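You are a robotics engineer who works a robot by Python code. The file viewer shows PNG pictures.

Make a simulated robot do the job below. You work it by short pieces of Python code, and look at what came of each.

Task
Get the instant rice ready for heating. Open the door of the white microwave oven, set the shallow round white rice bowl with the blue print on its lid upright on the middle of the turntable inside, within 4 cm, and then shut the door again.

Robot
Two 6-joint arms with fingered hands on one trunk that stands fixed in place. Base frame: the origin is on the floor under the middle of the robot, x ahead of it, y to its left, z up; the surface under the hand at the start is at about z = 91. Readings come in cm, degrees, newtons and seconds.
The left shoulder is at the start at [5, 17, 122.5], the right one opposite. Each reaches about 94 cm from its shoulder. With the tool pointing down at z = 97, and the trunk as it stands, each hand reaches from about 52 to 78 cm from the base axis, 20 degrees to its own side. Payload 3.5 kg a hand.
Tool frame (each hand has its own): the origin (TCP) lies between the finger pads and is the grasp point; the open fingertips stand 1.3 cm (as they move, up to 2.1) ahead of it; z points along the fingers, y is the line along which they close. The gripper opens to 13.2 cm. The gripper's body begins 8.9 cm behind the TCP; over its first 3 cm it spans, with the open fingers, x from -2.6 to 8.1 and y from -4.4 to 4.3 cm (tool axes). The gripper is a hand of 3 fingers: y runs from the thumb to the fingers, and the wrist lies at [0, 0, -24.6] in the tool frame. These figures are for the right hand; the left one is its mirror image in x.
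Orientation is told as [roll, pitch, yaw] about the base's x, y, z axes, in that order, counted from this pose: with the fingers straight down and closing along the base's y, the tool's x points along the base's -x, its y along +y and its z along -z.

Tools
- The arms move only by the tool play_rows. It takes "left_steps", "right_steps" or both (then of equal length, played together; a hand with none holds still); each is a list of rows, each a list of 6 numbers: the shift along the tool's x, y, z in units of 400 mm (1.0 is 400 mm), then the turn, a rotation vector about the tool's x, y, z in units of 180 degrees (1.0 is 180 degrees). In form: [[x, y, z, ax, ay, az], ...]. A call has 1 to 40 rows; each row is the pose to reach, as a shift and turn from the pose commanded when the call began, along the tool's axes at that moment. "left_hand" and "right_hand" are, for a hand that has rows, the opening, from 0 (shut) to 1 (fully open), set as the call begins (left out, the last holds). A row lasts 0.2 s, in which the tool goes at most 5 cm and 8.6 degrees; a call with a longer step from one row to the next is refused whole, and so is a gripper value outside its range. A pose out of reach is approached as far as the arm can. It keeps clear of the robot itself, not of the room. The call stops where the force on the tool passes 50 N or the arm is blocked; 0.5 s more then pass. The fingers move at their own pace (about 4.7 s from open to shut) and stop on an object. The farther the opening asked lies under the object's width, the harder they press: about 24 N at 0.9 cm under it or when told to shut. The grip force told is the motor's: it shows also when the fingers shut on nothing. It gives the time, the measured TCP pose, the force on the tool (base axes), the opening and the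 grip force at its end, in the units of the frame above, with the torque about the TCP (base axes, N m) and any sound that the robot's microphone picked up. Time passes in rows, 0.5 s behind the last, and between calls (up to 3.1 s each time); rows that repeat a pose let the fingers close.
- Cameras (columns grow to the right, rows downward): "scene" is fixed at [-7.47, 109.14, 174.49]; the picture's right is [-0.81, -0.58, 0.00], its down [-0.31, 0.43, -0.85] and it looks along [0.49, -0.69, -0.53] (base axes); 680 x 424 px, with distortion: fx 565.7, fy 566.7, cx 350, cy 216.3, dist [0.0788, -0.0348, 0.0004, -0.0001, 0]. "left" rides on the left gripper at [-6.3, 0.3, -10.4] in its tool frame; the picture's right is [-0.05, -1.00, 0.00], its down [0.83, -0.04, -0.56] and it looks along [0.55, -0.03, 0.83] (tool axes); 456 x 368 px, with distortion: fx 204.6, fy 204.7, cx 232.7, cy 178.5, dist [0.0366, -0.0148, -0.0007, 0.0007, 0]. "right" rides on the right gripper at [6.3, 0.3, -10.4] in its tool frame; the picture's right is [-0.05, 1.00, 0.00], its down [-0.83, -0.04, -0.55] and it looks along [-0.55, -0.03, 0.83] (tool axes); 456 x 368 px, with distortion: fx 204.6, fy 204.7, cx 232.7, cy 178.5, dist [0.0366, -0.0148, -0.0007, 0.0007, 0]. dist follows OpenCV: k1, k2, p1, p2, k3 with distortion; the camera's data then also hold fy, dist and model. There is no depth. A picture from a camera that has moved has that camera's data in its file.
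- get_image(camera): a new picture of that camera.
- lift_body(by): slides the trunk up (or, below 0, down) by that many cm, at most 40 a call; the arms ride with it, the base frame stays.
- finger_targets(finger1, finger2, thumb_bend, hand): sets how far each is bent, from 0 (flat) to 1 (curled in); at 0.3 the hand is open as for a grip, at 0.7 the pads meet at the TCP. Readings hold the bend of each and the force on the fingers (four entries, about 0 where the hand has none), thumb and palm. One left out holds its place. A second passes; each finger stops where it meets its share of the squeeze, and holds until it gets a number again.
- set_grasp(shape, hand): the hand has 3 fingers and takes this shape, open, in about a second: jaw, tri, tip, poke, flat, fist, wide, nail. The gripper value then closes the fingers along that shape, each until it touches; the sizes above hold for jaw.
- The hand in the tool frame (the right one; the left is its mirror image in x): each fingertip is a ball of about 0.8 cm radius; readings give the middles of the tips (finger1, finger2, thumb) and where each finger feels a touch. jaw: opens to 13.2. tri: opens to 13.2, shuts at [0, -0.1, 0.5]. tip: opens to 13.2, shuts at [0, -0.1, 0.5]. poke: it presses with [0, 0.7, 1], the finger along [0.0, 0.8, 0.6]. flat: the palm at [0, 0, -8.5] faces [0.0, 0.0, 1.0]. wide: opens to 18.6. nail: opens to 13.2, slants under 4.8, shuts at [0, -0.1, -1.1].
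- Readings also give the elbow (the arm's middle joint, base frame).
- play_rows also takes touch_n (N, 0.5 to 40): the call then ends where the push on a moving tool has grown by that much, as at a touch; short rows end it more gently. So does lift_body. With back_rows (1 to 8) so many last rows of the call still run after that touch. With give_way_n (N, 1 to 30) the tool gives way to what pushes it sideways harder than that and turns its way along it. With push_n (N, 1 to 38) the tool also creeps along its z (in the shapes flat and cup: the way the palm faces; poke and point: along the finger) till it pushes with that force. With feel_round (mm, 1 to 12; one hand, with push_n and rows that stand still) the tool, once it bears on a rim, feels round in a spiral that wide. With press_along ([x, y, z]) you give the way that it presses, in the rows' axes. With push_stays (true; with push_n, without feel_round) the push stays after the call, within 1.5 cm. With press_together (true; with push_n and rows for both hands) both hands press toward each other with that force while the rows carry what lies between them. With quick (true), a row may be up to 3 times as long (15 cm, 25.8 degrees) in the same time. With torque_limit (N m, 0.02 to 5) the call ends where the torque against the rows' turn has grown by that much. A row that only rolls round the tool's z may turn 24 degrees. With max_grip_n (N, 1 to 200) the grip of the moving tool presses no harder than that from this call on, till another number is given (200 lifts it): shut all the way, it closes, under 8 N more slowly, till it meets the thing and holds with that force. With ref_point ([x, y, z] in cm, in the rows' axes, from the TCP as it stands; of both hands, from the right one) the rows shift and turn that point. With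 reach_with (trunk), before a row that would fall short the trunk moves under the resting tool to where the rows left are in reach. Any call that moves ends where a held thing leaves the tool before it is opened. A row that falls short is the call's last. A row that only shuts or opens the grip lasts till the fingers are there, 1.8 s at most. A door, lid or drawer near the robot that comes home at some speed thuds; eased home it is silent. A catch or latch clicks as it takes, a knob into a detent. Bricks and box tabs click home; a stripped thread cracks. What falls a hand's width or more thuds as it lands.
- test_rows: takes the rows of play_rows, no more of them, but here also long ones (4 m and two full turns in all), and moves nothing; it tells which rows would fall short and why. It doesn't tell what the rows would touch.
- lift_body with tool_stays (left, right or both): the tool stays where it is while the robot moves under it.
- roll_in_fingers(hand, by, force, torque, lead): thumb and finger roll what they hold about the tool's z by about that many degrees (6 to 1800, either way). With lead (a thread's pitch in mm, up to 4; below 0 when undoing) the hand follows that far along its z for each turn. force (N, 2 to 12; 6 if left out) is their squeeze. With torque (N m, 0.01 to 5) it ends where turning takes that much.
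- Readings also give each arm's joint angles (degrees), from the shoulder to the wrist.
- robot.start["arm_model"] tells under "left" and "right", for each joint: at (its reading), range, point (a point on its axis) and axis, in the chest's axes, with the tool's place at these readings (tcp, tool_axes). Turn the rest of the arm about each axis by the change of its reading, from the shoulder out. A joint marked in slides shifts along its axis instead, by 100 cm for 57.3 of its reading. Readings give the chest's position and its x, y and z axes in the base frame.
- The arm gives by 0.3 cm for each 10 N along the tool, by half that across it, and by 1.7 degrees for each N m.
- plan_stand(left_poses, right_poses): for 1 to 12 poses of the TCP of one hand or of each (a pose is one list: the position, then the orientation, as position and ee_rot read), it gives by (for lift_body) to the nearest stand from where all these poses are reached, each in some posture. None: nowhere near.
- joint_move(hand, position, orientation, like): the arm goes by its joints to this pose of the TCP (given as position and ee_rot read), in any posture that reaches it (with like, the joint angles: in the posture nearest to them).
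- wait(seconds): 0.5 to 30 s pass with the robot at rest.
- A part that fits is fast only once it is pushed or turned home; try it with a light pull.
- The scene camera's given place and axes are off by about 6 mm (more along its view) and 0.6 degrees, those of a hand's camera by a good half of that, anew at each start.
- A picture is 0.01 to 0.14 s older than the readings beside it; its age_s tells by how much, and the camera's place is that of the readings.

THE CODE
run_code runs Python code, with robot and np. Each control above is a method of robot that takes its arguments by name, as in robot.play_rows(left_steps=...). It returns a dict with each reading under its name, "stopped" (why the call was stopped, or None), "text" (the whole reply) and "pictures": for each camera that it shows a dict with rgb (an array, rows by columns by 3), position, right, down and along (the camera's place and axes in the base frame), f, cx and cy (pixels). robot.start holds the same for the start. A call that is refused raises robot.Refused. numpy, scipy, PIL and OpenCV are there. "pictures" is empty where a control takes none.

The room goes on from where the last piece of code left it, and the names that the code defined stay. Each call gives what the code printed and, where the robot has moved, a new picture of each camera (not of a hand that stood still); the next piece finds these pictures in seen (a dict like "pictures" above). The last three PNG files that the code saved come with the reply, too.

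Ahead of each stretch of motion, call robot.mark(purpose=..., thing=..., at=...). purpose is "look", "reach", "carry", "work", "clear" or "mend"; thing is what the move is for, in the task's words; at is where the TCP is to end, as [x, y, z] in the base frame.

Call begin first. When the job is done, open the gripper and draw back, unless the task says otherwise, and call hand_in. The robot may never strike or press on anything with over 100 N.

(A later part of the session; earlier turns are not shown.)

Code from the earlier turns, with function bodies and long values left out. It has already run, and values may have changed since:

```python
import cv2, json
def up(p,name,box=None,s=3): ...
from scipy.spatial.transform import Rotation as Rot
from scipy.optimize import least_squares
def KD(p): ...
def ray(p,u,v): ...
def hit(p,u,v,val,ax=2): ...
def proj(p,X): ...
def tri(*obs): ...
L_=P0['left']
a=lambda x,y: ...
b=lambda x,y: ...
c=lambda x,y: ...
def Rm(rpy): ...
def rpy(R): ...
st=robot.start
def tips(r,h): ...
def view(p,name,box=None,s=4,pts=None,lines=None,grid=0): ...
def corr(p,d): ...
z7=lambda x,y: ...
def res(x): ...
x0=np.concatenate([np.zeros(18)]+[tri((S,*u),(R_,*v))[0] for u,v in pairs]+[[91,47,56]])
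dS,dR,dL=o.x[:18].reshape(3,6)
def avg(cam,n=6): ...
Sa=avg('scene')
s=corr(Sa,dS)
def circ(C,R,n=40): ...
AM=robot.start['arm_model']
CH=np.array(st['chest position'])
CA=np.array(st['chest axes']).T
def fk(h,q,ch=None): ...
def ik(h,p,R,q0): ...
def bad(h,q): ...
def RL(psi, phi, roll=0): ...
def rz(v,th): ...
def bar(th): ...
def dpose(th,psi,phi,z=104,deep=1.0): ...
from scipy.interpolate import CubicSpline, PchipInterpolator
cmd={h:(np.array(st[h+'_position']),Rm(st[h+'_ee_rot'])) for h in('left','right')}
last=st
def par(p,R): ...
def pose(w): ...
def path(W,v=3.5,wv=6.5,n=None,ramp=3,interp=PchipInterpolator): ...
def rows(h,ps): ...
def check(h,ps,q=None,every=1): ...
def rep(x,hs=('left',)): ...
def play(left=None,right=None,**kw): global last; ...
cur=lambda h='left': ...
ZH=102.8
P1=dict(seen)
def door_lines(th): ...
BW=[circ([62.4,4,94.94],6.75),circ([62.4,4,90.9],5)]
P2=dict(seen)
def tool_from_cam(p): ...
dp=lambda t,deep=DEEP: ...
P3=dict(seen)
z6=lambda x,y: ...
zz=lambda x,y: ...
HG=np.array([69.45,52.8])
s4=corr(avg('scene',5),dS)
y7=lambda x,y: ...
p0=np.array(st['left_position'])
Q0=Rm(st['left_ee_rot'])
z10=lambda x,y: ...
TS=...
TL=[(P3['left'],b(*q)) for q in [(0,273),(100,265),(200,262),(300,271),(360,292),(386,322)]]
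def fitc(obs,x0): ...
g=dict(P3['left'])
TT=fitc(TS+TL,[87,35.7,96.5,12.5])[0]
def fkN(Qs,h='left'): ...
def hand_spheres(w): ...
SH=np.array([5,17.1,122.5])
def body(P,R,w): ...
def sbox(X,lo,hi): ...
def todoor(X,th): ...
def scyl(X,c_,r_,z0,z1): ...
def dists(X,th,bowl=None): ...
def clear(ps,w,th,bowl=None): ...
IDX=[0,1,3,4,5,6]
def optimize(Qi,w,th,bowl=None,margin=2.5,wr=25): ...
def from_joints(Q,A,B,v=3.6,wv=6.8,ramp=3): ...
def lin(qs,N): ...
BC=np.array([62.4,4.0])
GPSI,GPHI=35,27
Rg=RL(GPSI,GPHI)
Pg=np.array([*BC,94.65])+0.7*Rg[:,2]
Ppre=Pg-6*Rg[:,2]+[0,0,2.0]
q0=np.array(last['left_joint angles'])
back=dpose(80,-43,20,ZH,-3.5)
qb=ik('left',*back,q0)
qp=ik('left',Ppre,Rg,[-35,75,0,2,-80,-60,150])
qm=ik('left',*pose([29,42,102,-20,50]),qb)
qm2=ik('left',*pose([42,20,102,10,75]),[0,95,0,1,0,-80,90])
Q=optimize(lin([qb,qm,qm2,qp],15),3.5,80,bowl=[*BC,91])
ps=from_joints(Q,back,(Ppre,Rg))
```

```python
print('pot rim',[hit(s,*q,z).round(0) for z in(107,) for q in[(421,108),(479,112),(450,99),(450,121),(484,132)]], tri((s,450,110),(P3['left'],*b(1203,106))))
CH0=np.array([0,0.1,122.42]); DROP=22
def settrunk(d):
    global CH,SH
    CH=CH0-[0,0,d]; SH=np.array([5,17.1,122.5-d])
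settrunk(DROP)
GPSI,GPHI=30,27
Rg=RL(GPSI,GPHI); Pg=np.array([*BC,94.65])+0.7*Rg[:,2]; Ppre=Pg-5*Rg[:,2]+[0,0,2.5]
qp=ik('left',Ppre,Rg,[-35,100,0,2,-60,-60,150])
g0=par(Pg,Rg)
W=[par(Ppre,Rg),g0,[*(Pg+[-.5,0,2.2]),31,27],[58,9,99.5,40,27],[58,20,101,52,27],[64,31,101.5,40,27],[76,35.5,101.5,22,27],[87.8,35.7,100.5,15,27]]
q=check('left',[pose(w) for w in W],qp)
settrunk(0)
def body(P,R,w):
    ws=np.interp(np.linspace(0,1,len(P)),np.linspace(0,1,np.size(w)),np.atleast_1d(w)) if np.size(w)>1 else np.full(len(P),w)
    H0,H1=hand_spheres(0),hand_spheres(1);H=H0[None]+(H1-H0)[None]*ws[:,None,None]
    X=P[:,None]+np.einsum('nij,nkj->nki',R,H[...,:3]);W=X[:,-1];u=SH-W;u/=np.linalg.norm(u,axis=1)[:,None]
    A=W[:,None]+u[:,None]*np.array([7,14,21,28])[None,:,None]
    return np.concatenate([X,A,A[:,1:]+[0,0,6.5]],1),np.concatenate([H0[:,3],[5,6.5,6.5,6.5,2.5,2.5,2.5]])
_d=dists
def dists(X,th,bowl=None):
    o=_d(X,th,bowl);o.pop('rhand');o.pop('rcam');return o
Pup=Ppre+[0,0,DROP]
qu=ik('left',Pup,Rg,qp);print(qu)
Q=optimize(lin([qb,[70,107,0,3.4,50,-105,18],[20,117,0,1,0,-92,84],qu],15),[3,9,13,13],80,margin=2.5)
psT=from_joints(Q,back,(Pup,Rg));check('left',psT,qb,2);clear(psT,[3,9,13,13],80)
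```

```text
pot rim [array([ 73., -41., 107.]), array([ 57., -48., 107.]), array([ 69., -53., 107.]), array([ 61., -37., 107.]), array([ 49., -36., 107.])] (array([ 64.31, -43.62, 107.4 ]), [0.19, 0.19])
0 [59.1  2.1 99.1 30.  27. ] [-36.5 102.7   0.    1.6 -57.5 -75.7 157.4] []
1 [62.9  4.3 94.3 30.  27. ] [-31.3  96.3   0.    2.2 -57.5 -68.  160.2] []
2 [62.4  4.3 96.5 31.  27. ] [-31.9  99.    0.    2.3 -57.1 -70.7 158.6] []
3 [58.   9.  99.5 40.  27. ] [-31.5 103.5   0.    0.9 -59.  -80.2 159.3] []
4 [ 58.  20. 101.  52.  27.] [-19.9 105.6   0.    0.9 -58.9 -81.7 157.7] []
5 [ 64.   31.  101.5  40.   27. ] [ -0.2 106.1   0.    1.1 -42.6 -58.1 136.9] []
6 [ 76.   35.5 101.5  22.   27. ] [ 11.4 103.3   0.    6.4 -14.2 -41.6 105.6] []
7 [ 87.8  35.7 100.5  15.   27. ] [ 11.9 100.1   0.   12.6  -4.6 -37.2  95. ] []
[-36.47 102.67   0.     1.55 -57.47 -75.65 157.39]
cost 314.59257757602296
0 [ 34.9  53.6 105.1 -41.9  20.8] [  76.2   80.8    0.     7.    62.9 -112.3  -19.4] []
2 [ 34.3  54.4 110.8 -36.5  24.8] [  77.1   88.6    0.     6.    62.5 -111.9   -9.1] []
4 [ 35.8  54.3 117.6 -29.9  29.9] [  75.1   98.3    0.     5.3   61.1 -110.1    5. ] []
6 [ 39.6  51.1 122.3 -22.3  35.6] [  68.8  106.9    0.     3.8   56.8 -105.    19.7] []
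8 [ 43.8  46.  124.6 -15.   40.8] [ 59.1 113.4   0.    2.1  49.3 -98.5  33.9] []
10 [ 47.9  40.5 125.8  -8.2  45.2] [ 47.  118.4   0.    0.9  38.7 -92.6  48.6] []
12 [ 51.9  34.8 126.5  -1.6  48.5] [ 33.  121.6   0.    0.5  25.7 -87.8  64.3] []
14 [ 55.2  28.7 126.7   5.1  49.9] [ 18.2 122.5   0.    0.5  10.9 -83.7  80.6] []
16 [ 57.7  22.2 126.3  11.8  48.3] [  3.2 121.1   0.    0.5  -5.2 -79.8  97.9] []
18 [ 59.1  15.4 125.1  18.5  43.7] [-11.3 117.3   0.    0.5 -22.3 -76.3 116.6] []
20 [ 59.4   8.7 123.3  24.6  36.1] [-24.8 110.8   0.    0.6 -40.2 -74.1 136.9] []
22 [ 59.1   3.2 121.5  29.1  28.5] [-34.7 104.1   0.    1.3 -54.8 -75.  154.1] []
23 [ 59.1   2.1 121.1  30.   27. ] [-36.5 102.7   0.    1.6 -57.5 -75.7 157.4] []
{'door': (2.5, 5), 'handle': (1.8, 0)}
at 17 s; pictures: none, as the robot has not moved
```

```python
ps=[cmd['left']]*5+path([cur(),par(*back)],v=1.5,ramp=2)
print(robot.test_rows(left_steps=rows('left',ps))['text'])
robot.mark(purpose='clear',thing='microwave door handle',at=[float(v) for v in back[0].round(1)])
x=play(left=ps,left_hand=0.22)
view(corr(robot.get_image(camera='scene')['pictures']['scene'],dS),'a.png',(170,130,400,380),4,lines=door_lines(80))
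```

```text
every row is in reach
left fingertips at the last pose, as now bent (base frame): [[35.8, 52.8, 105.1], [35.2, 53.5, 102.8], [35.0, 53.0, 104.0]]
stopped: None t 20.2
left [ 35.01  53.39 104.01 -43.08  19.9 ] F [-0.1, -0.9, -0.1] T [-0.01, -0.01, 0.02] w 2.81 g 0.1 [0.0, 0.1, 0.0, 0.0, 0.1, 0.1] [[-1.17, 2.27, 0.51], [1.22, 2.15, 0.45], [0.0, -2.29, 0.37]] [75.8, 79.4, 0.0, 7.3, 63.0, -112.7, -21.2]
   left_bend: [0.61, 0.61, 0.62]
   left joints allow a turn about the tool's z of: [150.0, -190.0]
   chest position: [0.04, 0.04, 122.48]
at 20 s; pictures: scene, left, a.png
```

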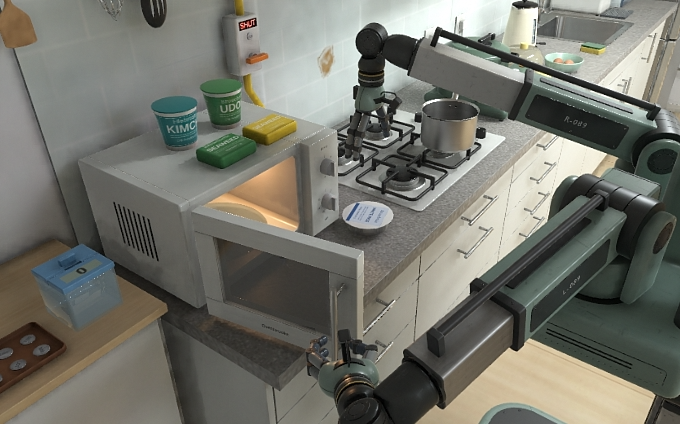

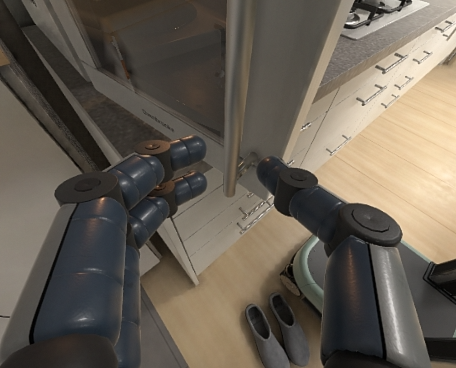

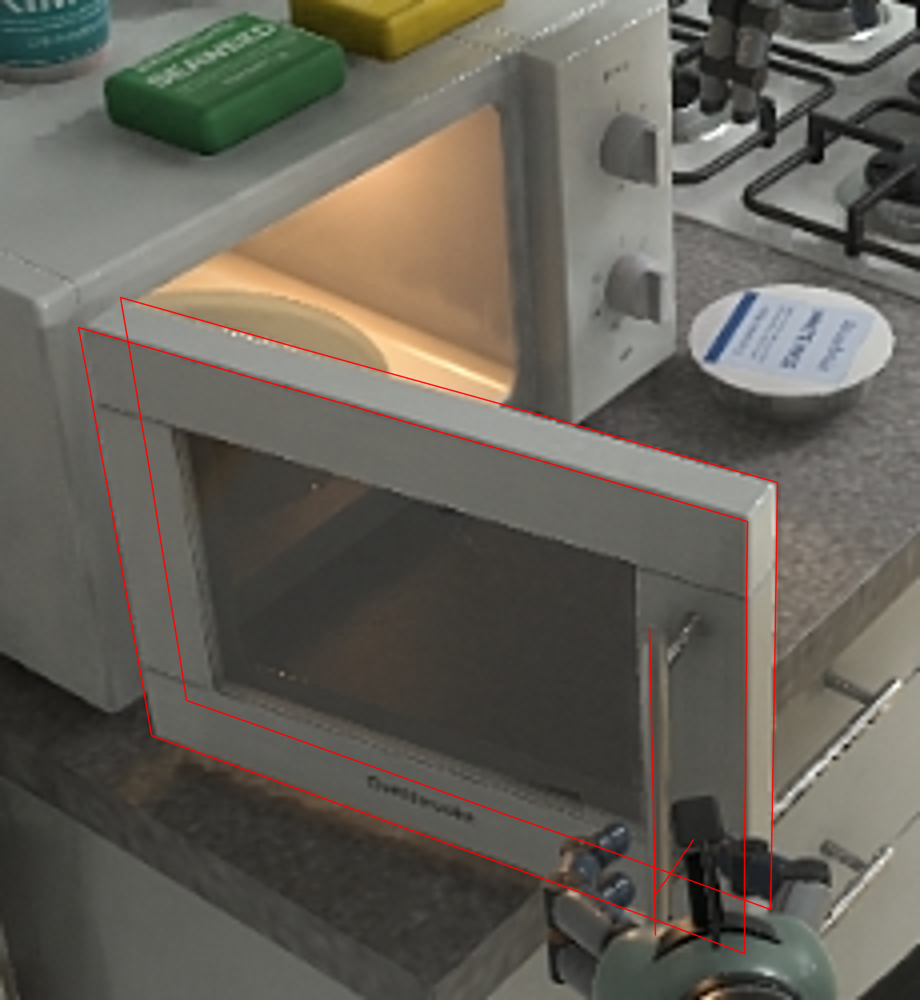

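```python
n=len(psT)
psR=path([cur('right'),[53,-22,116,0,90],[41,-42,116,0,90]],n=n-4);psR+= [psR[-1]]*4
t=robot.test_rows(left_steps=rows('left',psT),right_steps=rows('right',psR))['text'];print(t)
if 'short' not in t:
    robot.mark(purpose='reach',thing='rice bowl',at=[float(v) for v in Pg.round(1)])
    x=play(left=psT,right=psR,left_hand=1.0)
```

```text
every row is in reach
left fingertips at the last pose, as now bent (base frame): [[58.8, 4.3, 122.0], [57.8, 3.8, 119.9], [60.5, 0.1, 121.0]]
right fingertips at the last pose, as now bent (base frame): [[39.8, -34.7, 115.5], [42.2, -34.7, 115.5], [41.1, -49.6, 115.6]]
stopped: None t 26.2
left [ 59.04   1.85 121.31  29.71  27.  ] F [1.4, 0.5, 0.2] T [0.03, 0.0, 0.01] w 13.18 g 0.0 [0.1, 0.0, 0.0, 0.0, 0.1, 0.0] [[-1.24, 7.39, 0.47], [1.21, 7.41, 0.48], [0.02, -7.55, 0.36]] [-36.5, 102.9, 0.0, 1.6, -57.3, -75.6, 157.1]
right [ 41.28 -41.94 116.05  -0.    89.9 ] F [0.1, -0.1, -0.5] T [0.0, -0.01, 0.01] w 13.17 g 0.0 [0.0, 0.0, 0.0, 0.1, 0.1, 0.0] [[1.19, 7.34, 0.5], [-1.24, 7.26, 0.55], [0.0, -7.52, 0.34]] [34.5, 112.5, 0.0, 3.2, 0.0, -112.4, -124.6]
   left_bend: [0.3, 0.3, 0.29]
   left joints allow a turn about the tool's z of: [330.0, -10.0]
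   right joints allow a turn about the tool's z of: [290.0, -40.0]
   chest position: [0.01, -0.15, 122.5]
at 26 s; pictures: scene, right, left
```

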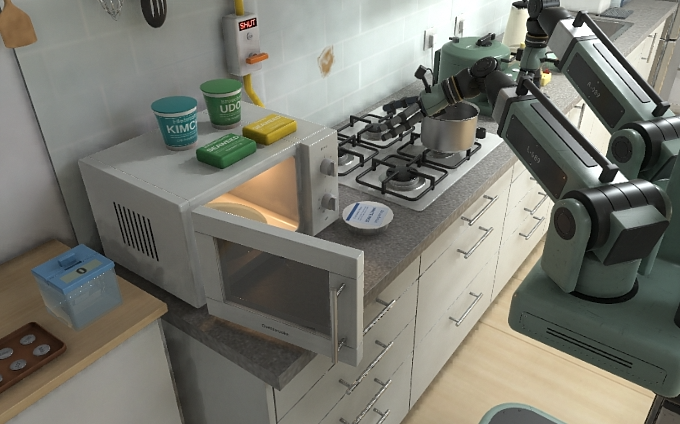

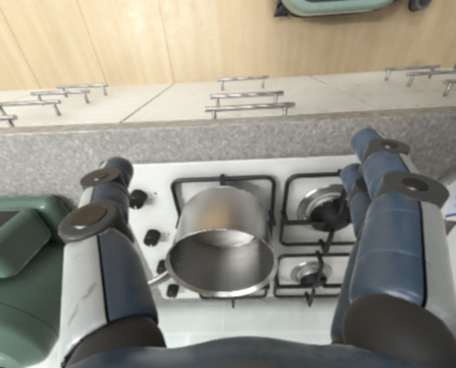

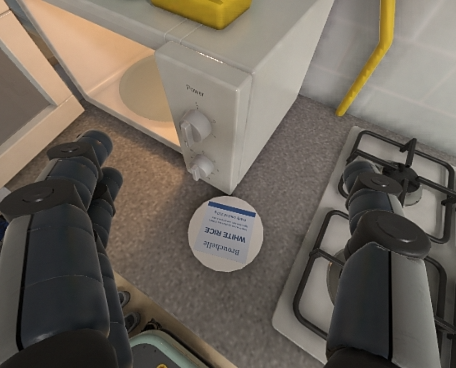

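```python
P5=dict(seen); l5=avg('left',4)
view(l5,'a.png',(170,170,290,290),9,lines=BW[:1])
view(l5,'b.png',(0,0,300,220),4,lines=[circ(TT[:3],TT[3]),[[72.4,19.8,115.4],[72.4,19.8,95.2],[72.4,51.2,95.2],[72.4,51.2,115.4]],[[69.4,7.4,92.75],[69.4,7.4,117.85],[69.4,18.4,117.85]]])
view(P1['left'],'c.png',(280,130,420,220),9,lines=BW[:1])
```

```text
at 26 s; pictures: a.png, b.png, c.png
```

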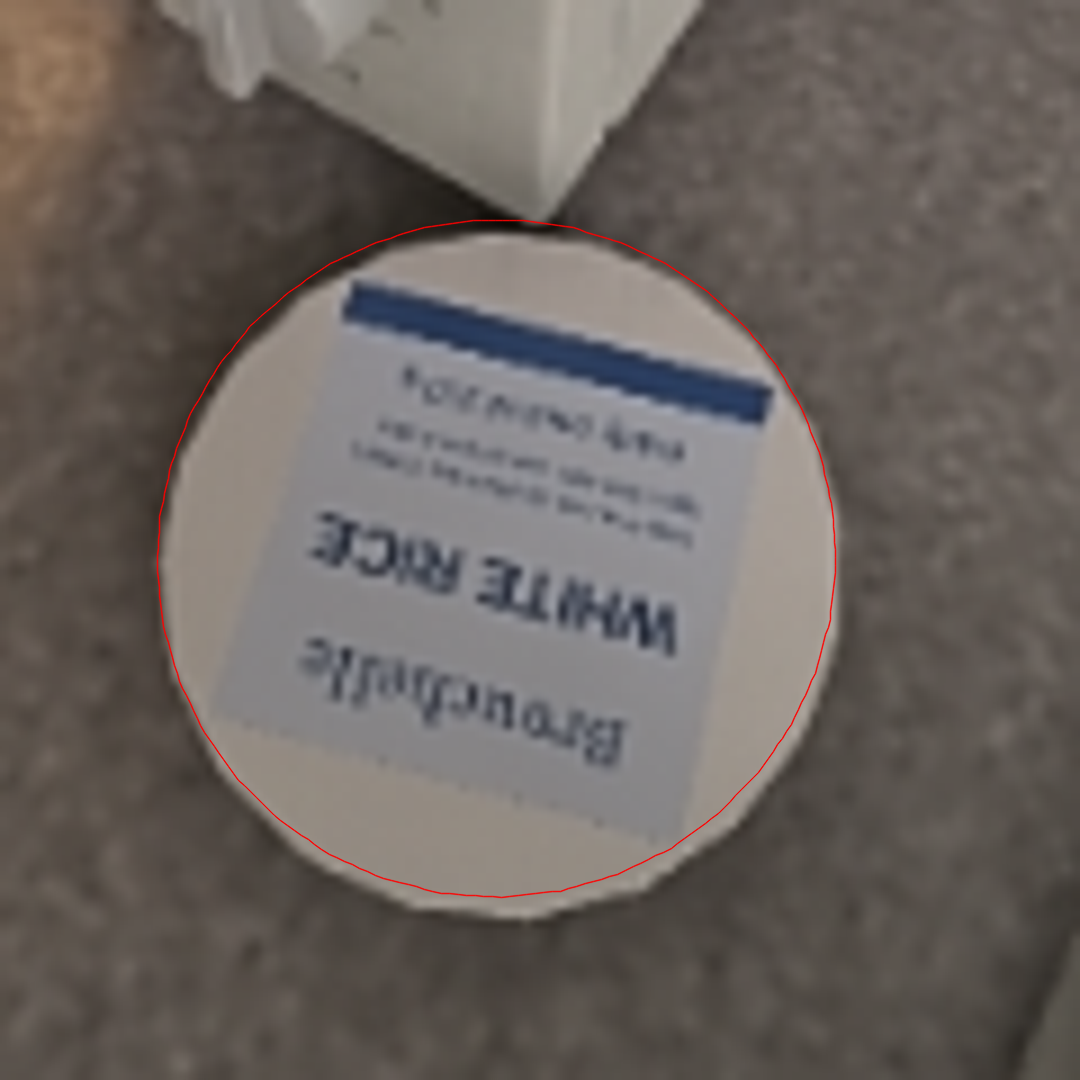

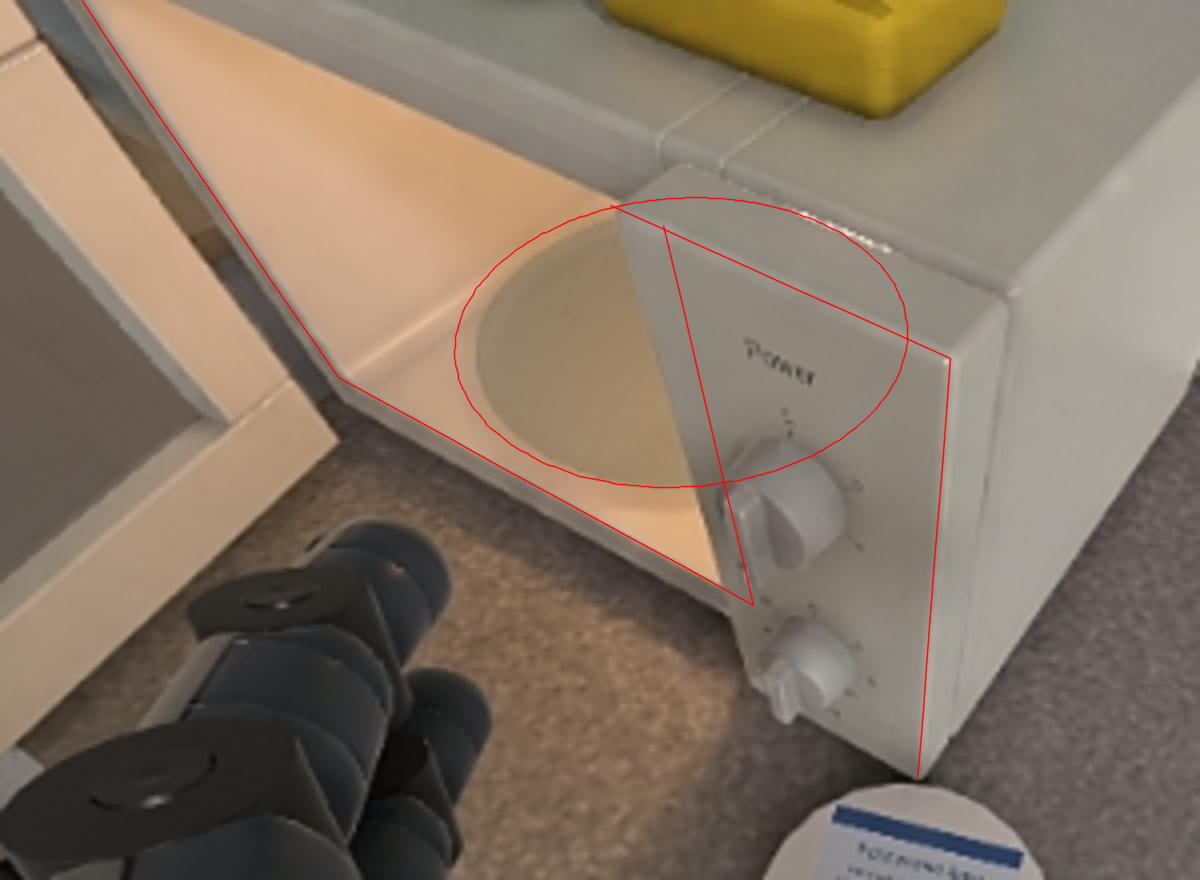

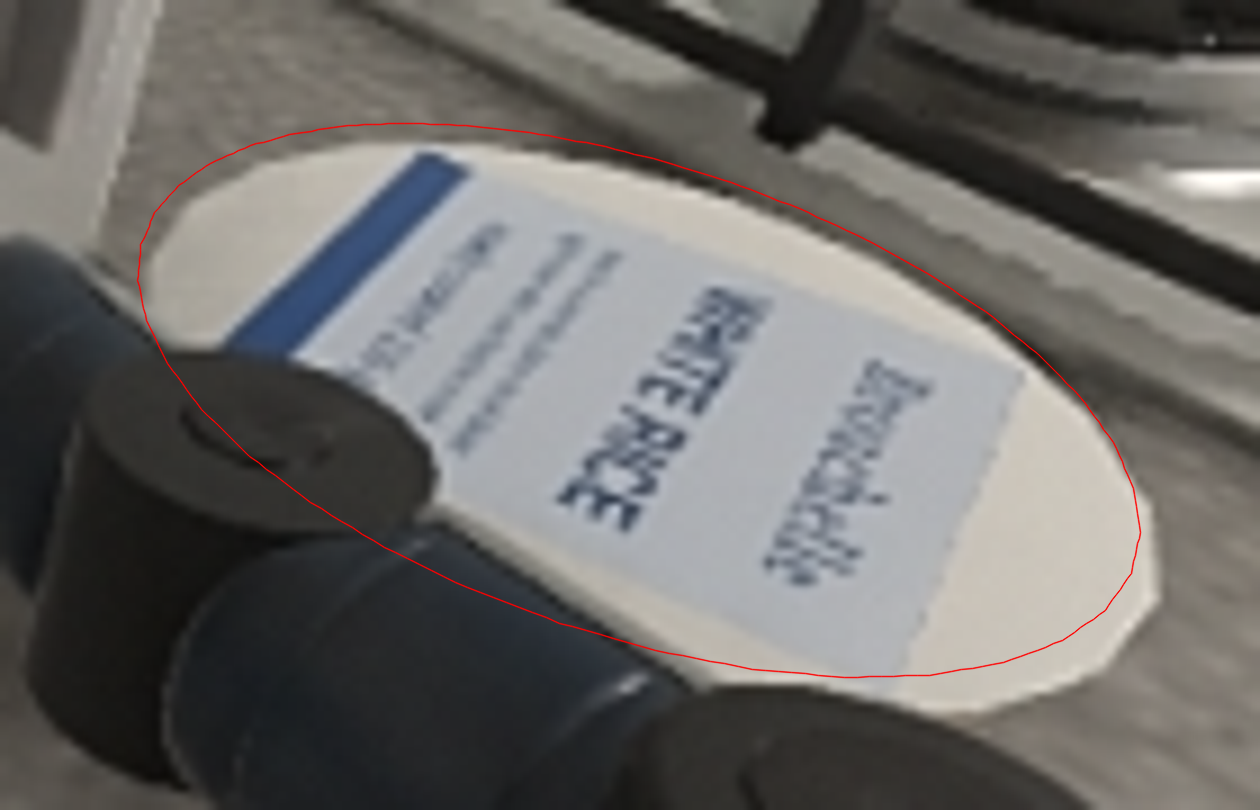

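```python
x=robot.set_grasp(shape='wide',hand='left');rep(x)
x=robot.lift_body(by=-DROP);last=x;rep(x,('left','right'))
settrunk(DROP)
for h in cmd: cmd[h]=(cmd[h][0]-[0,0,DROP],cmd[h][1])
```

```text
stopped: None t 27.1
left [ 59.04   1.86 121.3   29.71  27.  ] F [0.2, 0.0, -0.5] T [0.01, 0.02, -0.02] w 18.6 g 0.0 [0.0, 0.0, 0.0, 0.1, 0.0, 0.0] [[-1.21, 10.19, -1.14], [1.25, 10.2, -1.19], [0.03, -10.18, -1.51]] [-36.5, 102.9, 0.0, 1.6, -57.3, -75.6, 157.1]
   left_bend: [0.02, 0.02, 0.0]
   chest position: [0.0, -0.16, 122.5]
stopped: None t 30.6
left [59.09  1.98 99.4  29.62 27.  ] F [0.0, 0.2, 0.3] T [-0.02, -0.03, -0.01] w 18.54 g 0.0 [0.1, 0.1, 0.0, 0.0, 0.0, 0.1] [[-1.17, 10.17, -1.25], [1.25, 10.2, -1.19], [0.02, -10.14, -1.58]] [-36.5, 102.9, 0.0, 1.5, -57.3, -75.6, 157.2]
right [ 41.32 -42.08  93.98  -0.    89.9 ] F [0.0, 0.3, 0.7] T [-0.02, -0.01, -0.04] w 13.17 g 0.0 [0.0, 0.0, 0.0, 0.0, 0.1, 0.0] [[1.19, 7.34, 0.5], [-1.24, 7.26, 0.55], [0.0, -7.52, 0.34]] [34.5, 112.4, 0.0, 3.3, 0.0, -112.3, -124.6]
   left_bend: [0.02, 0.02, 0.0]
   chest position: [-0.1, -0.19, 100.65]
at 31 s; pictures: scene, right, left
```

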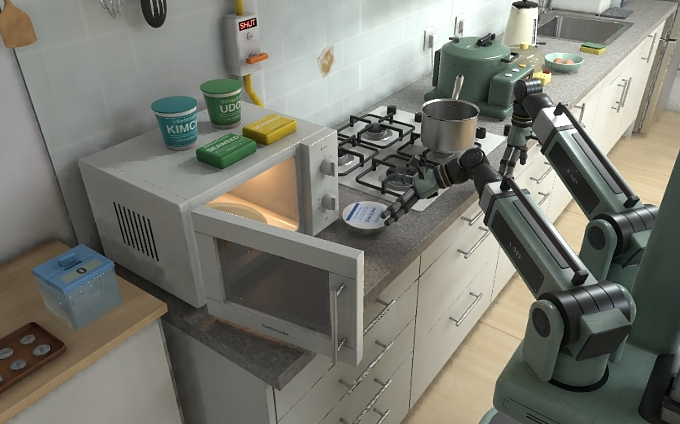

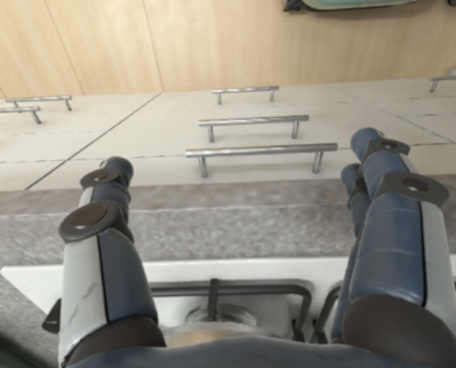

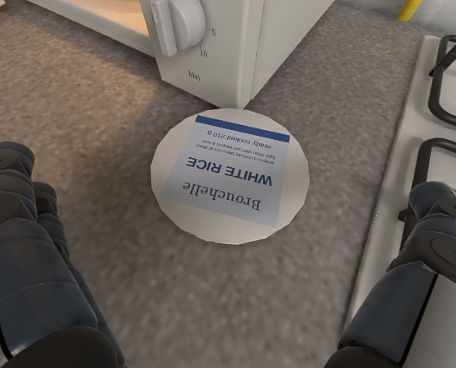

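```python
P6=dict(seen); l6=avg('left',4)
view(l6,'a.png',(140,90,320,260),6,lines=BW[:1])
view(l6,'b.png',None,3,pts=tips(last,'left'))
print(par(*tool_from_cam(l6)),cur())
```

```text
[58.89  1.99 99.57 30.06 26.91] [59.08  2.08 99.1  30.   27.  ]
at 31 s; pictures: a.png, b.png
```

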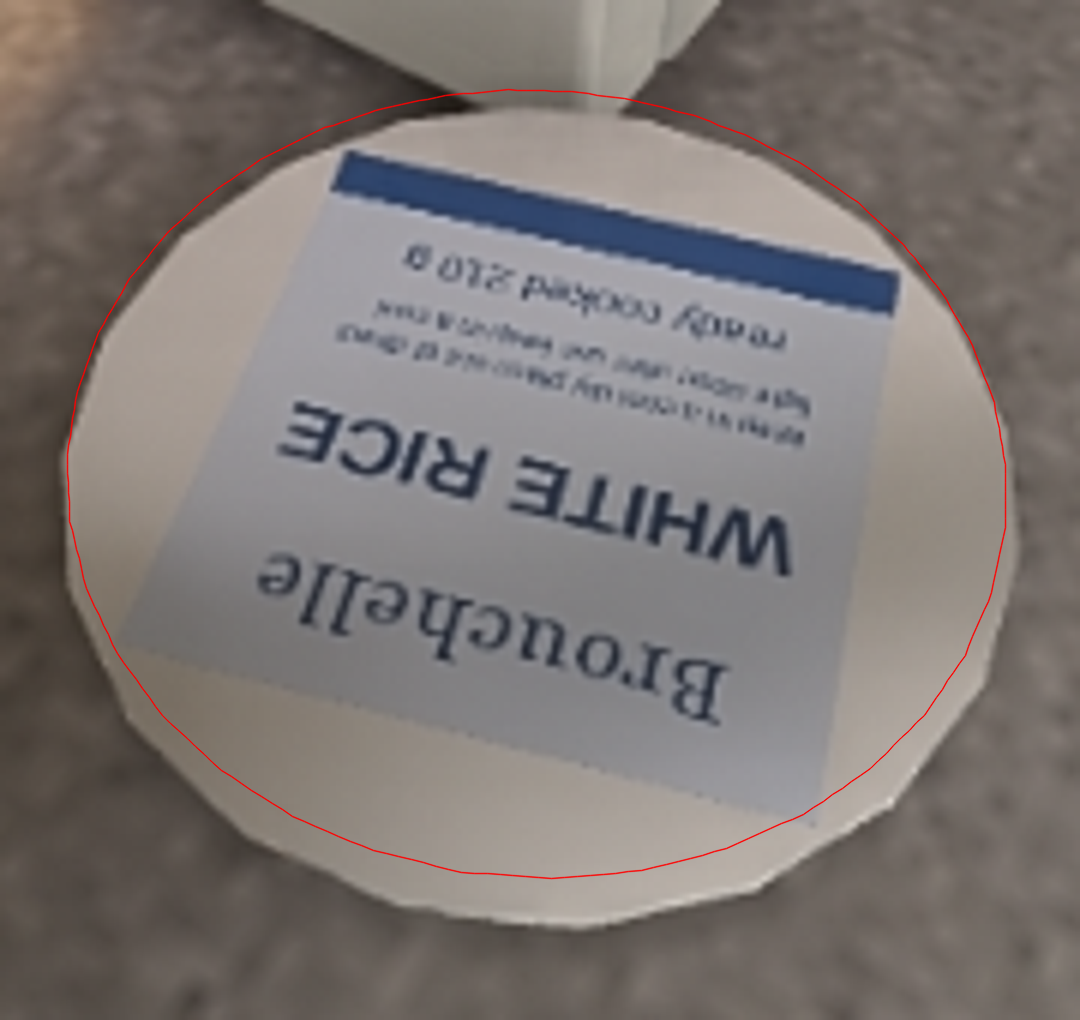

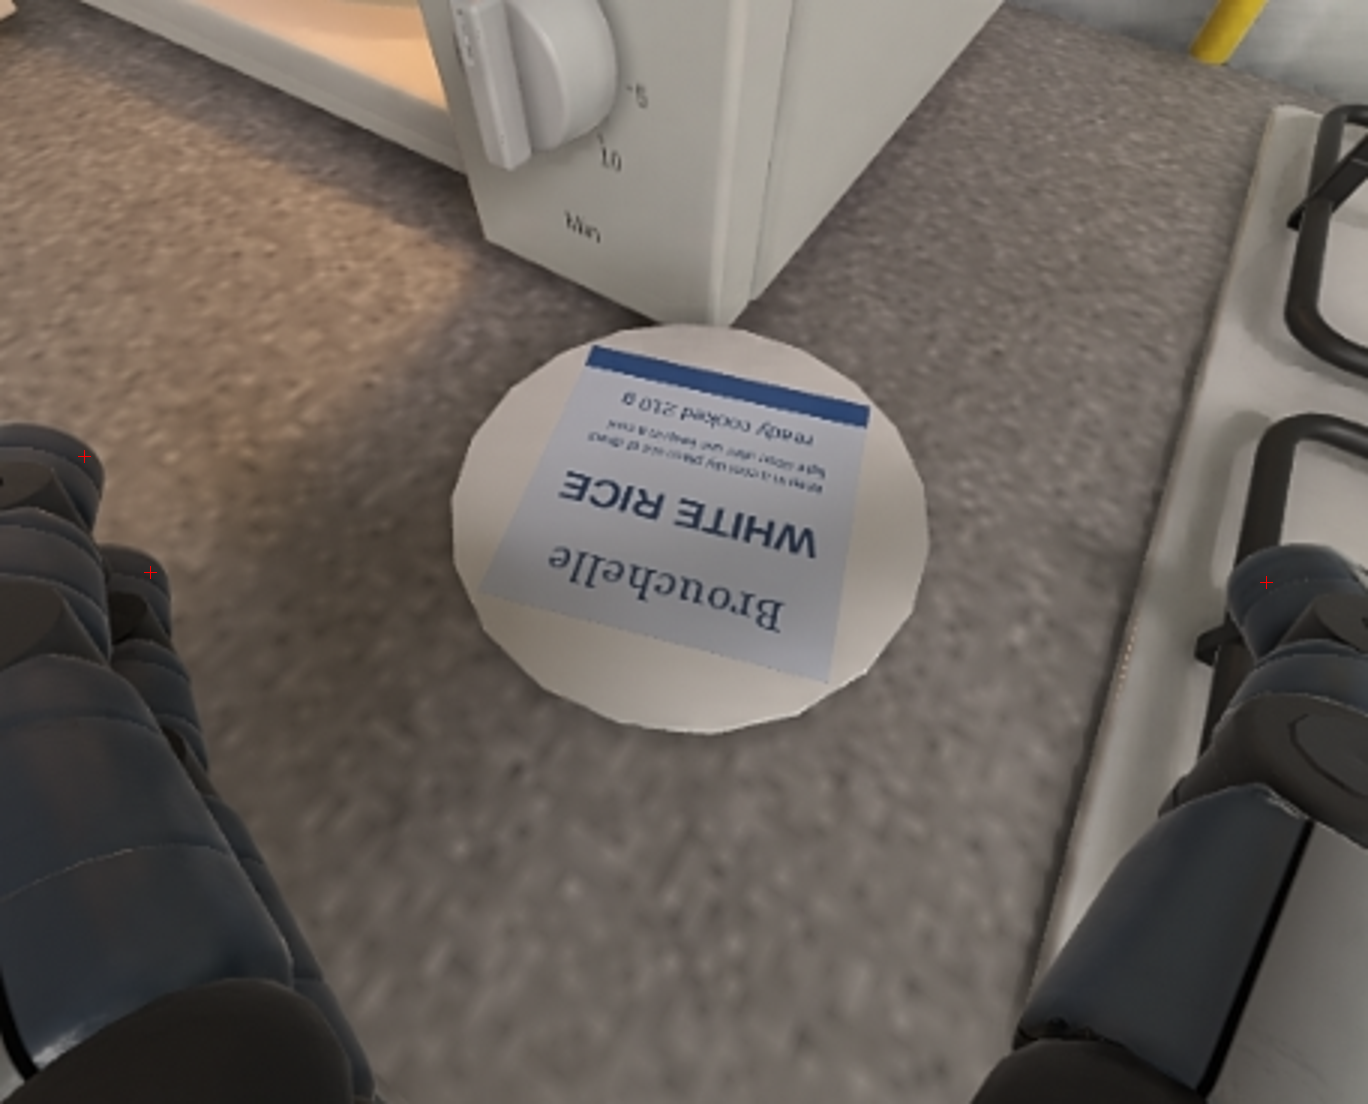

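```python
def Z(x0,y0,k): return lambda x,y:(x0+(x+.5)/k-.5,y0+(y+.5)/k-.5)
f5=Z(170,170,9);f1=Z(280,130,9);f6=Z(140,90,6);f3=Z(240,100,12)
OB=[(l5,0,f5(773,388)),(l5,1,f5(354,279)),(l5,2,f5(677,847)),(l5,3,f5(205,712)),
    (l6,0,f6(900,273)),(l6,1,f6(346,150)),(l6,2,f6(818,826)),(l6,3,f6(115,643)),
    (P1['left'],0,f1(425,148)),(P1['left'],2,f1(1030,372)),(P1['left'],3,f1(890,695)),
    (P3['left'],0,f3(378,202)),(P3['left'],2,f3(940,358)),(P3['left'],3,f3(778,606)),(P2['left'],0,b(1190,603)),
    (l5,4,Z(0,0,4)(945,360)),(l5,5,f5(538,225))]
def res2(x):
    e=[res(x)];X=x[18:39].reshape(-1,3)
    for p,i,u in OB: e.append((proj(corr(p,x[12:18]),X[i])[0]-u)/1.0)
    return np.concatenate(e)
o=least_squares(res2,x0);print(o.cost,o.x[:18].reshape(3,6),o.x[18:39].reshape(-1,3),o.x[39:],sep='\n');print(o.fun[-34:])
dS,dR,dL=o.x[:18].reshape(3,6);LAB=o.x[18:30].reshape(4,3);print('label mid',LAB.mean(0))
l6c=corr(l6,dL)
rim=np.array([hit(l6c,*f6(*q),LAB[:,2].mean()) for q in [(182,238),(62,450),(128,717),(245,837),(402,906),(583,930),(756,889),(892,804),(985,685),(1020,550),(962,297),(770,157),(520,106)]])
oc=least_squares(lambda x:np.linalg.norm(rim[:,:2]-x[:2],axis=1)-x[2],[62,4,6.7]);print(oc.x,oc.fun)
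```

```text
21.49391972835123
[[-0.74 -0.32 -0.09  0.59 -0.21  0.96]
 [ 0.1  -0.   -0.24 -0.21 -0.05 -0.29]
 [-0.28 -0.03  0.01  0.01 -0.34  0.47]]
[[ 68.14   0.87  94.65]
 [ 65.44   9.64  94.67]
 [ 59.37  -1.8   94.65]
 [ 56.71   6.98  94.68]
 [ 69.38   7.47 117.81]
 [ 69.42   7.38  92.63]
 [ 69.4   18.47  92.61]]
[90.6  46.95 55.94]
[-0.17  0.16 -0.39  0.39  0.06  0.24 -0.1   0.57 -0.12  0.15  0.37  0.16 -0.72 -0.25  0.2  -0.34 -0.25  0.04 -0.5  -0.38 -0.24  0.07 -0.02 -0.15  0.86 -0.8
 -0.38  0.31  0.54 -0.79  0.64 -0.22 -0.29  0.51]
label mid [62.42  3.92 94.66]
[62.45  3.87  6.84] [-0.04  0.04  0.01  0.04 -0.    0.03 -0.01 -0.04 -0.05 -0.09  0.21 -0.03 -0.07]
at 31 s; pictures: none, as the robot has not moved
```

```python
BC=np.array([62.43,3.9]); s=corr(Sa,dS)
cmd['left']=(cmd['left'][0]+[-.05,-.1,.33],cmd['left'][1])   # book the steady offset seen in the readings
Pg=np.array([*BC,94.4])+0.8*Rg[:,2]
ps=path([cur(),[*(Pg-1.3*Rg[:,2]+[0,0,.5]),GPSI,GPHI],par(Pg,Rg)],v=1.3,ramp=2)
robot.mark(purpose='reach',thing='rice bowl',at=[float(v) for v in Pg.round(1)])
x=play(left=ps,left_hand=0.86,touch_n=5);print(Pg)
```

```text
stopped: None t 34.6
left [63.07  4.25 93.89 29.71 27.  ] F [0.0, 0.1, -0.5] T [-0.02, 0.0, 0.02] w 15.98 g 0.1 [0.0, 0.0, 0.0, 0.0, 0.0, 0.1] [[-1.22, 8.87, -0.32], [1.18, 8.78, -0.38], [-0.04, -8.88, -0.44]] [-31.2, 95.5, 0.0, 2.2, -57.6, -67.3, 160.8]
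   left_bend: [0.17, 0.17, 0.07]
   left joints allow a turn about the tool's z of: [330.0, -10.0]
   chest position: [-0.1, -0.18, 100.65]
[63.05  4.26 94.04]
at 35 s; pictures: scene, left
```

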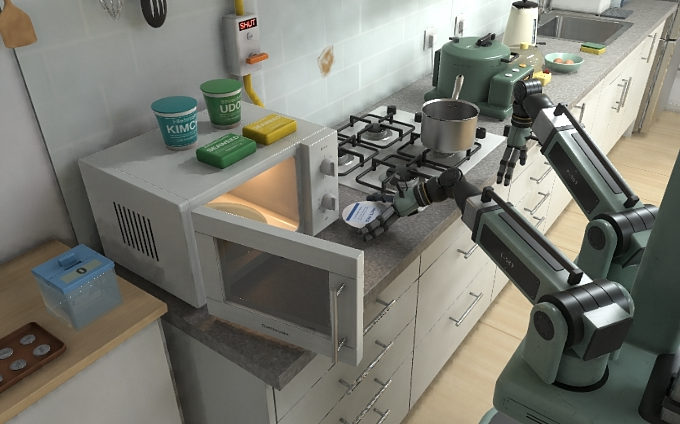

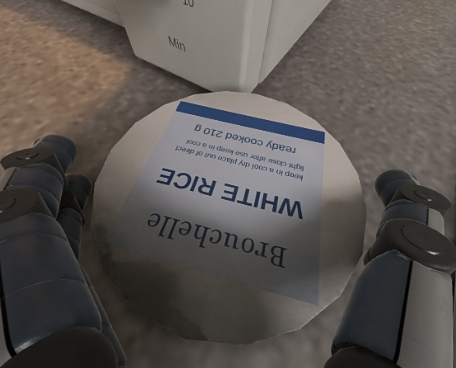

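```python
LID0=np.array([*BC,94.66])
sift=cv2.SIFT_create(contrastThreshold=.02)
def feats(p):
    g=cv2.resize(cv2.cvtColor(p['rgb'],cv2.COLOR_RGB2GRAY),None,fx=2,fy=2,interpolation=cv2.INTER_CUBIC);g=cv2.createCLAHE(2.,(4,4)).apply(g)
    k,d=sift.detectAndCompute(g,None);return (np.array([q.pt for q in k])+.5)/2-.5,d
def mkref(p,C=LID0):
    k,d=feats(p);X=np.array([hit(p,*q,C[2]) for q in k])-C;m=np.linalg.norm(X,axis=1)<6.2;return X[m],d[m]
REF=mkref(l6c)
def lidpose(p):
    k,d=feats(p);ms=[m for m,n in cv2.BFMatcher().knnMatch(REF[1],d,k=2) if m.distance<.8*n.distance]
    X=REF[0][[m.queryIdx for m in ms]];U=k[[m.trainIdx for m in ms]];K,D=KD(p)
    H,inl=cv2.findHomography(X[:,:2],cv2.undistortPoints(U[:,None],K,D,P=K)[:,0],cv2.RANSAC,1.2);inl=inl[:,0]>0
    ok,rv,tv=cv2.solvePnP(X[inl],U[inl],K,D);M=np.stack([p['right'],p['down'],p['along']],1)
    return p['position']+M@tv[:,0],M@cv2.Rodrigues(rv)[0],int(inl.sum())
def lidrep(p=None):
    p=avg('left',3) if p is None else p
    C,Rb,n=lidpose(corr(p,dL));P,Q=tool_from_cam(p)
    print('lid',C,'normal',Rb[:,2].round(3),'tilt',np.degrees(np.arccos(Rb[2,2])).round(1),'in tool',Q.T@(C-P),Q.T@Rb[:,2],'n',n);return C,Rb,P,Q
l7=avg('left',4);lidrep(l7)
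view(corr(avg('scene',3),dS),'a.png',(330,160,470,260),9,pts=tips(last,'left'))
```

```text
lid [62.44  3.8  94.65] normal [-0.  0.  1.] tilt 0.1 in tool [-0.34 -0.07 -0.81] [-0.89 -0.   -0.45] n 78
at 35 s; pictures: a.png
```

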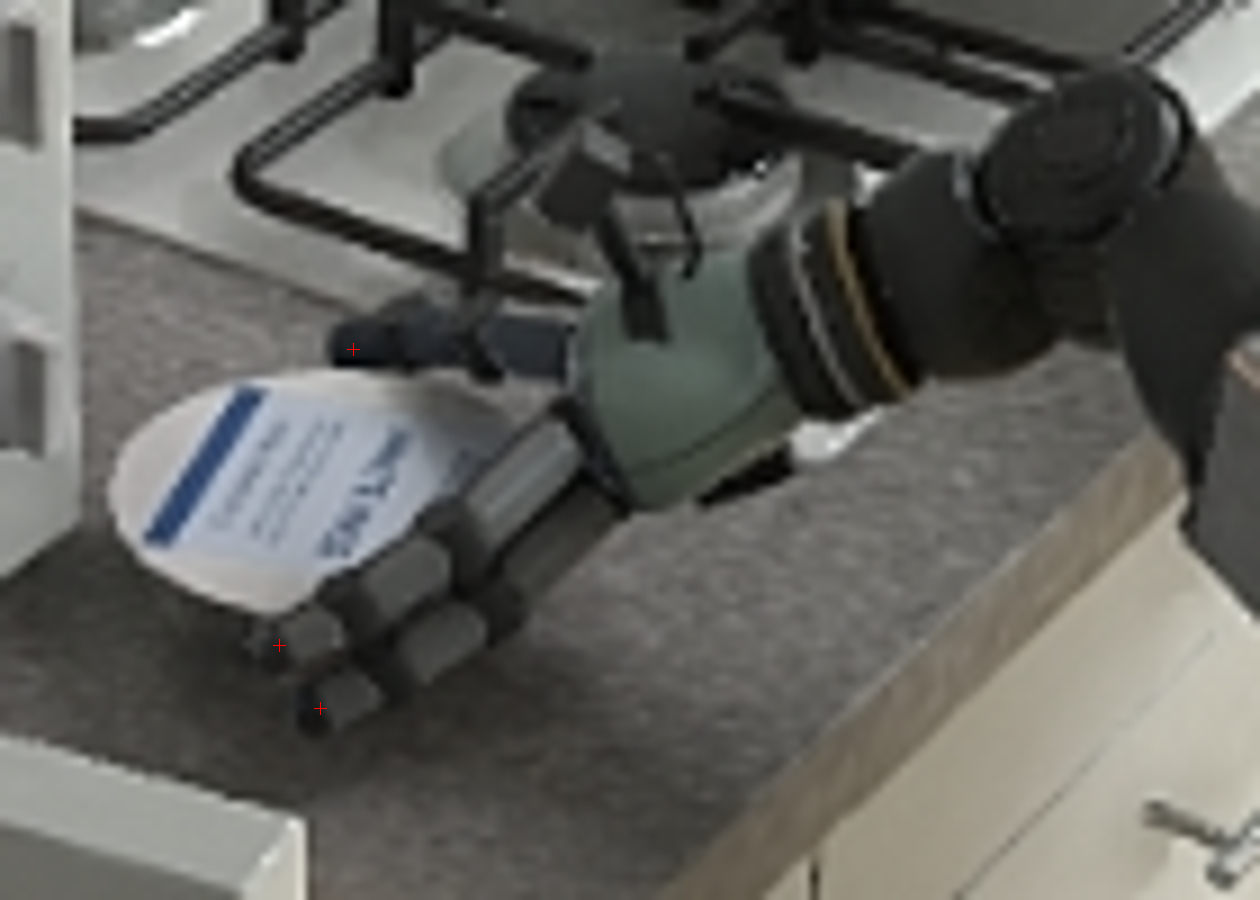

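```python
x=play(left=[cmd['left']],left_hand=0.58,max_grip_n=12)
lidrep();
```

```text
stopped: None t 35.9
left [63.01  4.06 93.83 29.71 26.8 ] F [-1.1, -0.6, 4.7] T [-0.24, -0.11, -0.06] w 12.78 g 11.7 [8.8, 7.7, 0.0, 0.1, 16.0, 0.0] [[-1.23, 7.12, 0.44], [1.28, 7.22, 0.53], [-0.02, -7.63, 0.35]] [-31.3, 95.6, 0.0, 2.2, -57.5, -67.2, 161.0]
   left_mean force: [-0.2, 0.1, 1.77]
   left_bend: [0.32, 0.31, 0.31]
   left_touch: [[-1.04, 6.56, 0.51], [0.84, 6.17, -2.75], [0.27, -6.64, -1.63]]
   left joints allow a turn about the tool's z of: [330.0, -10.0]
   chest position: [-0.13, -0.19, 100.66]
lid [62.92  4.04 94.67] normal [ 0. -0.  1.] tilt 0.1 in tool [-0.5  -0.1  -0.25] [-0.89 -0.01 -0.45] n 84
at 36 s; pictures: scene, left
```

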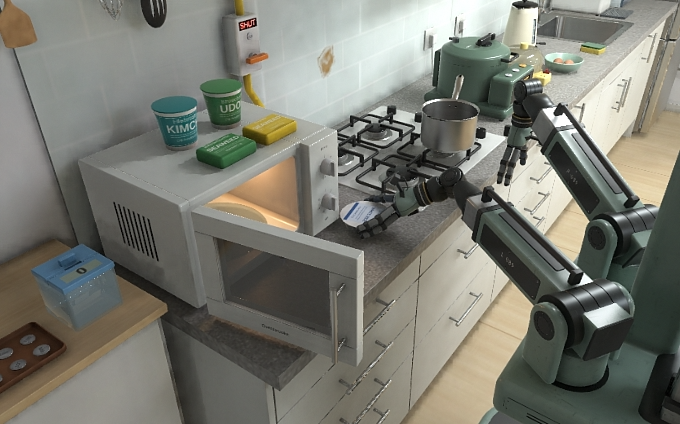

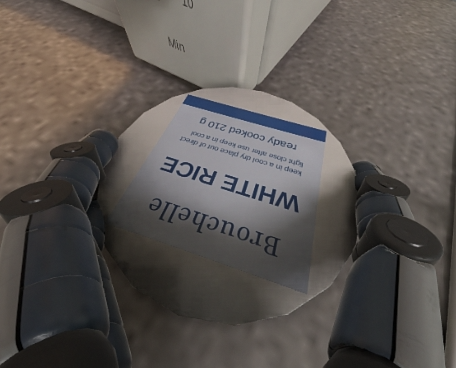

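```python
robot.mark(purpose='carry',thing='rice bowl',at=[87.2,35.6,99.9])
c0=cur()
ps=path([c0,c0+[-.3,-.1,1.5,0,0],[60.8,4.3,98,33,27]],v=1.0,ramp=3)
check('left',ps,every=3)
x=play(left=ps);lidrep();
```

```text
0 [63.   4.2 94.3 30.  27. ] [-31.4  96.3   0.    2.3 -57.5 -68.  160.2] []
3 [62.1  4.2 96.7 30.7 27. ] [-32.2  99.3   0.    2.2 -57.  -70.8 158.3] []
6 [60.8  4.3 98.  33.  27. ] [-33.4 101.    0.    2.1 -57.8 -74.7 158.8] []
stopped: stopped in row 6 (left hand): the held thing left the tool; the commanded pose is now the measured one t 37.4
left [61.38  4.15 97.24 32.13 26.9 ] F [-1.2, -0.3, -0.1] T [0.01, 0.02, -0.04] w 10.57 g 0.0 [0.0, 0.1, 0.0, 0.1, 0.1, 0.0] [[-1.19, 5.8, 0.61], [1.2, 5.92, 0.64], [-0.04, -6.13, 0.63]] [-33.0, 99.9, 0.0, 2.1, -57.5, -72.9, 159.1]
   left_bend: [0.4, 0.38, 0.38]
   left joints allow a turn about the tool's z of: [330.0, -10.0]
   chest position: [-0.1, -0.19, 100.65]
   stopped in row 6 (left hand): the held thing left the tool; the commanded pose is now the measured one
lid [63.7  3.1 94.6] normal [ 0. -0.  1.] tilt 0.1 in tool [ 1.76 -2.12  2.67] [-0.89 -0.   -0.45] n 115
at 37 s; pictures: scene, left
```

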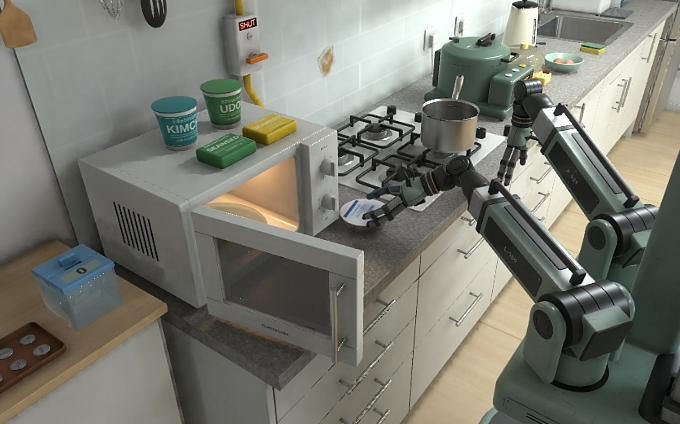

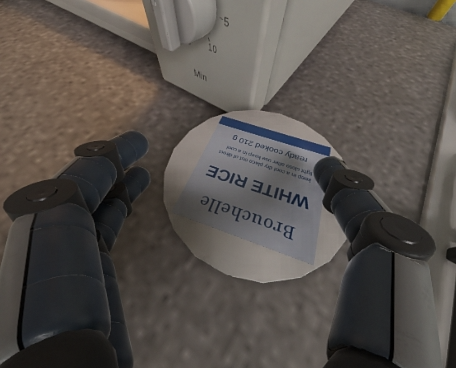

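```python
P8=dict(seen)
Lc=corr(L_,dL); Lt=dict(Lc); Lt['position']=Q0.T@(Lc['position']-p0)
for k in('right','down','along'): Lt[k]=Q0.T@Lc[k]
print(Lt['position'])
D={'f':dict(pip=[(115,583),(226,556),(251,552),(388,540)],dip=[(211,446),(425,438),(450,437),(580,442)],tip=[(7.38,.48),(2.7,.5),(2.27,.5),(.04,.14)],x0=-1.2),
   't':dict(pip=[(1155,683),(1140,667),(1125,663),(1010,637)],dip=[(1147,546),(928,532),(905,530),(803,525)],tip=[(-7.5,.42),(-2.8,.45),(-2.53,.39),(-.37,.13)],x0=0)}
for k,d in D.items():
    for hx in(.8,1.0,1.2):
        dp_=np.array([hit(Lt,*b(*q),d['x0']-hx,0)[1:] for q in d['dip']]);pp=np.array([hit(Lt,*b(*q),d['x0']-hx-.1,0)[1:] for q in d['pip']]);tp=np.array(d['tip'])
        print(k,hx,'dip',dp_.ravel(),'pip',pp.ravel(),'len',np.linalg.norm(tp-dp_,axis=1),np.linalg.norm(pp-dp_,axis=1))
def ball(C,r_,cam=Lt):
    v=np.array(C)-cam['position'];v/=np.linalg.norm(v);a_=np.cross(v,[1,0,0]);a_/=np.linalg.norm(a_);b_=np.cross(v,a_);t=np.linspace(0,2*np.pi,20)[:,None]
    return np.array(C)+r_*(np.cos(t)*a_+np.sin(t)*b_)
g=dict(Lt);g['rgb']=(255*(l5['rgb']/255.)**.6).astype(np.uint8)
view(g,'a.png',(0,110,456,368),3,lines=[ball([-1.2,7.38,.48],.8),ball([1.2,7.38,.48],.8),ball([0,-7.52,.4],.8)])
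g['rgb']=(255*(P8['left']['rgb']/255.)**.6).astype(np.uint8)
view(g,'b.png',(0,100,456,368),3,lines=[ball(t_,.8) for t_ in last['left_fingertips']])
g=corr(P3['left'],dL);g['rgb']=np.clip((g['rgb'].astype(float)-25)*3,0,255).astype(np.uint8)
view(g,'c.png',(245,105,335,180),13,lines=[circ([62.43,3.9,94.66],6.8),circ([62.43,3.9,90.9],4.8)])
```

```text
[-6.29  0.24 -9.66]
f 0.8 dip [ 7.01 -1.52  4.23 -0.93  3.87 -0.85  1.88 -0.81] pip [ 5.87 -4.73  5.12 -4.22  4.91 -4.13  3.59 -3.8 ] len [2.04 2.09 2.1  2.07] [3.4  3.41 3.44 3.45]
f 1.0 dip [ 6.69 -1.9   4.04 -1.34  3.7  -1.26  1.8  -1.22] pip [ 5.6  -4.96  4.88 -4.48  4.69 -4.39  3.43 -4.08] len [2.48 2.27 2.27 2.23] [3.25 3.25 3.28 3.29]
f 1.2 dip [ 6.38 -2.28  3.85 -1.74  3.53 -1.67  1.72 -1.63] pip [ 5.33 -5.2   4.65 -4.74  4.46 -4.66  3.27 -4.36] len [2.94 2.52 2.51 2.45] [3.1  3.1  3.12 3.13]
t 0.8 dip [-7.41 -1.31 -3.87 -1.15 -3.49 -1.11 -1.79 -1.09] pip [-5.54 -4.45 -5.51 -4.19 -5.36 -4.13 -4.09 -3.74] len [1.73 1.92 1.78 1.87] [3.66 3.46 3.55 3.51]
t 1.0 dip [-7.13 -1.61 -3.72 -1.46 -3.36 -1.42 -1.72 -1.4 ] pip [-5.32 -4.64 -5.3  -4.39 -5.15 -4.34 -3.93 -3.96] len [2.06 2.12 1.99 2.04] [3.53 3.34 3.42 3.39]
t 1.2 dip [-6.85 -1.92 -3.57 -1.77 -3.22 -1.74 -1.65 -1.71] pip [-5.11 -4.84 -5.09 -4.6  -4.95 -4.54 -3.77 -4.18] len [2.42 2.35 2.24 2.24] [3.4  3.21 3.29 3.26]
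at 37 s; pictures: a.png, b.png, c.png
```

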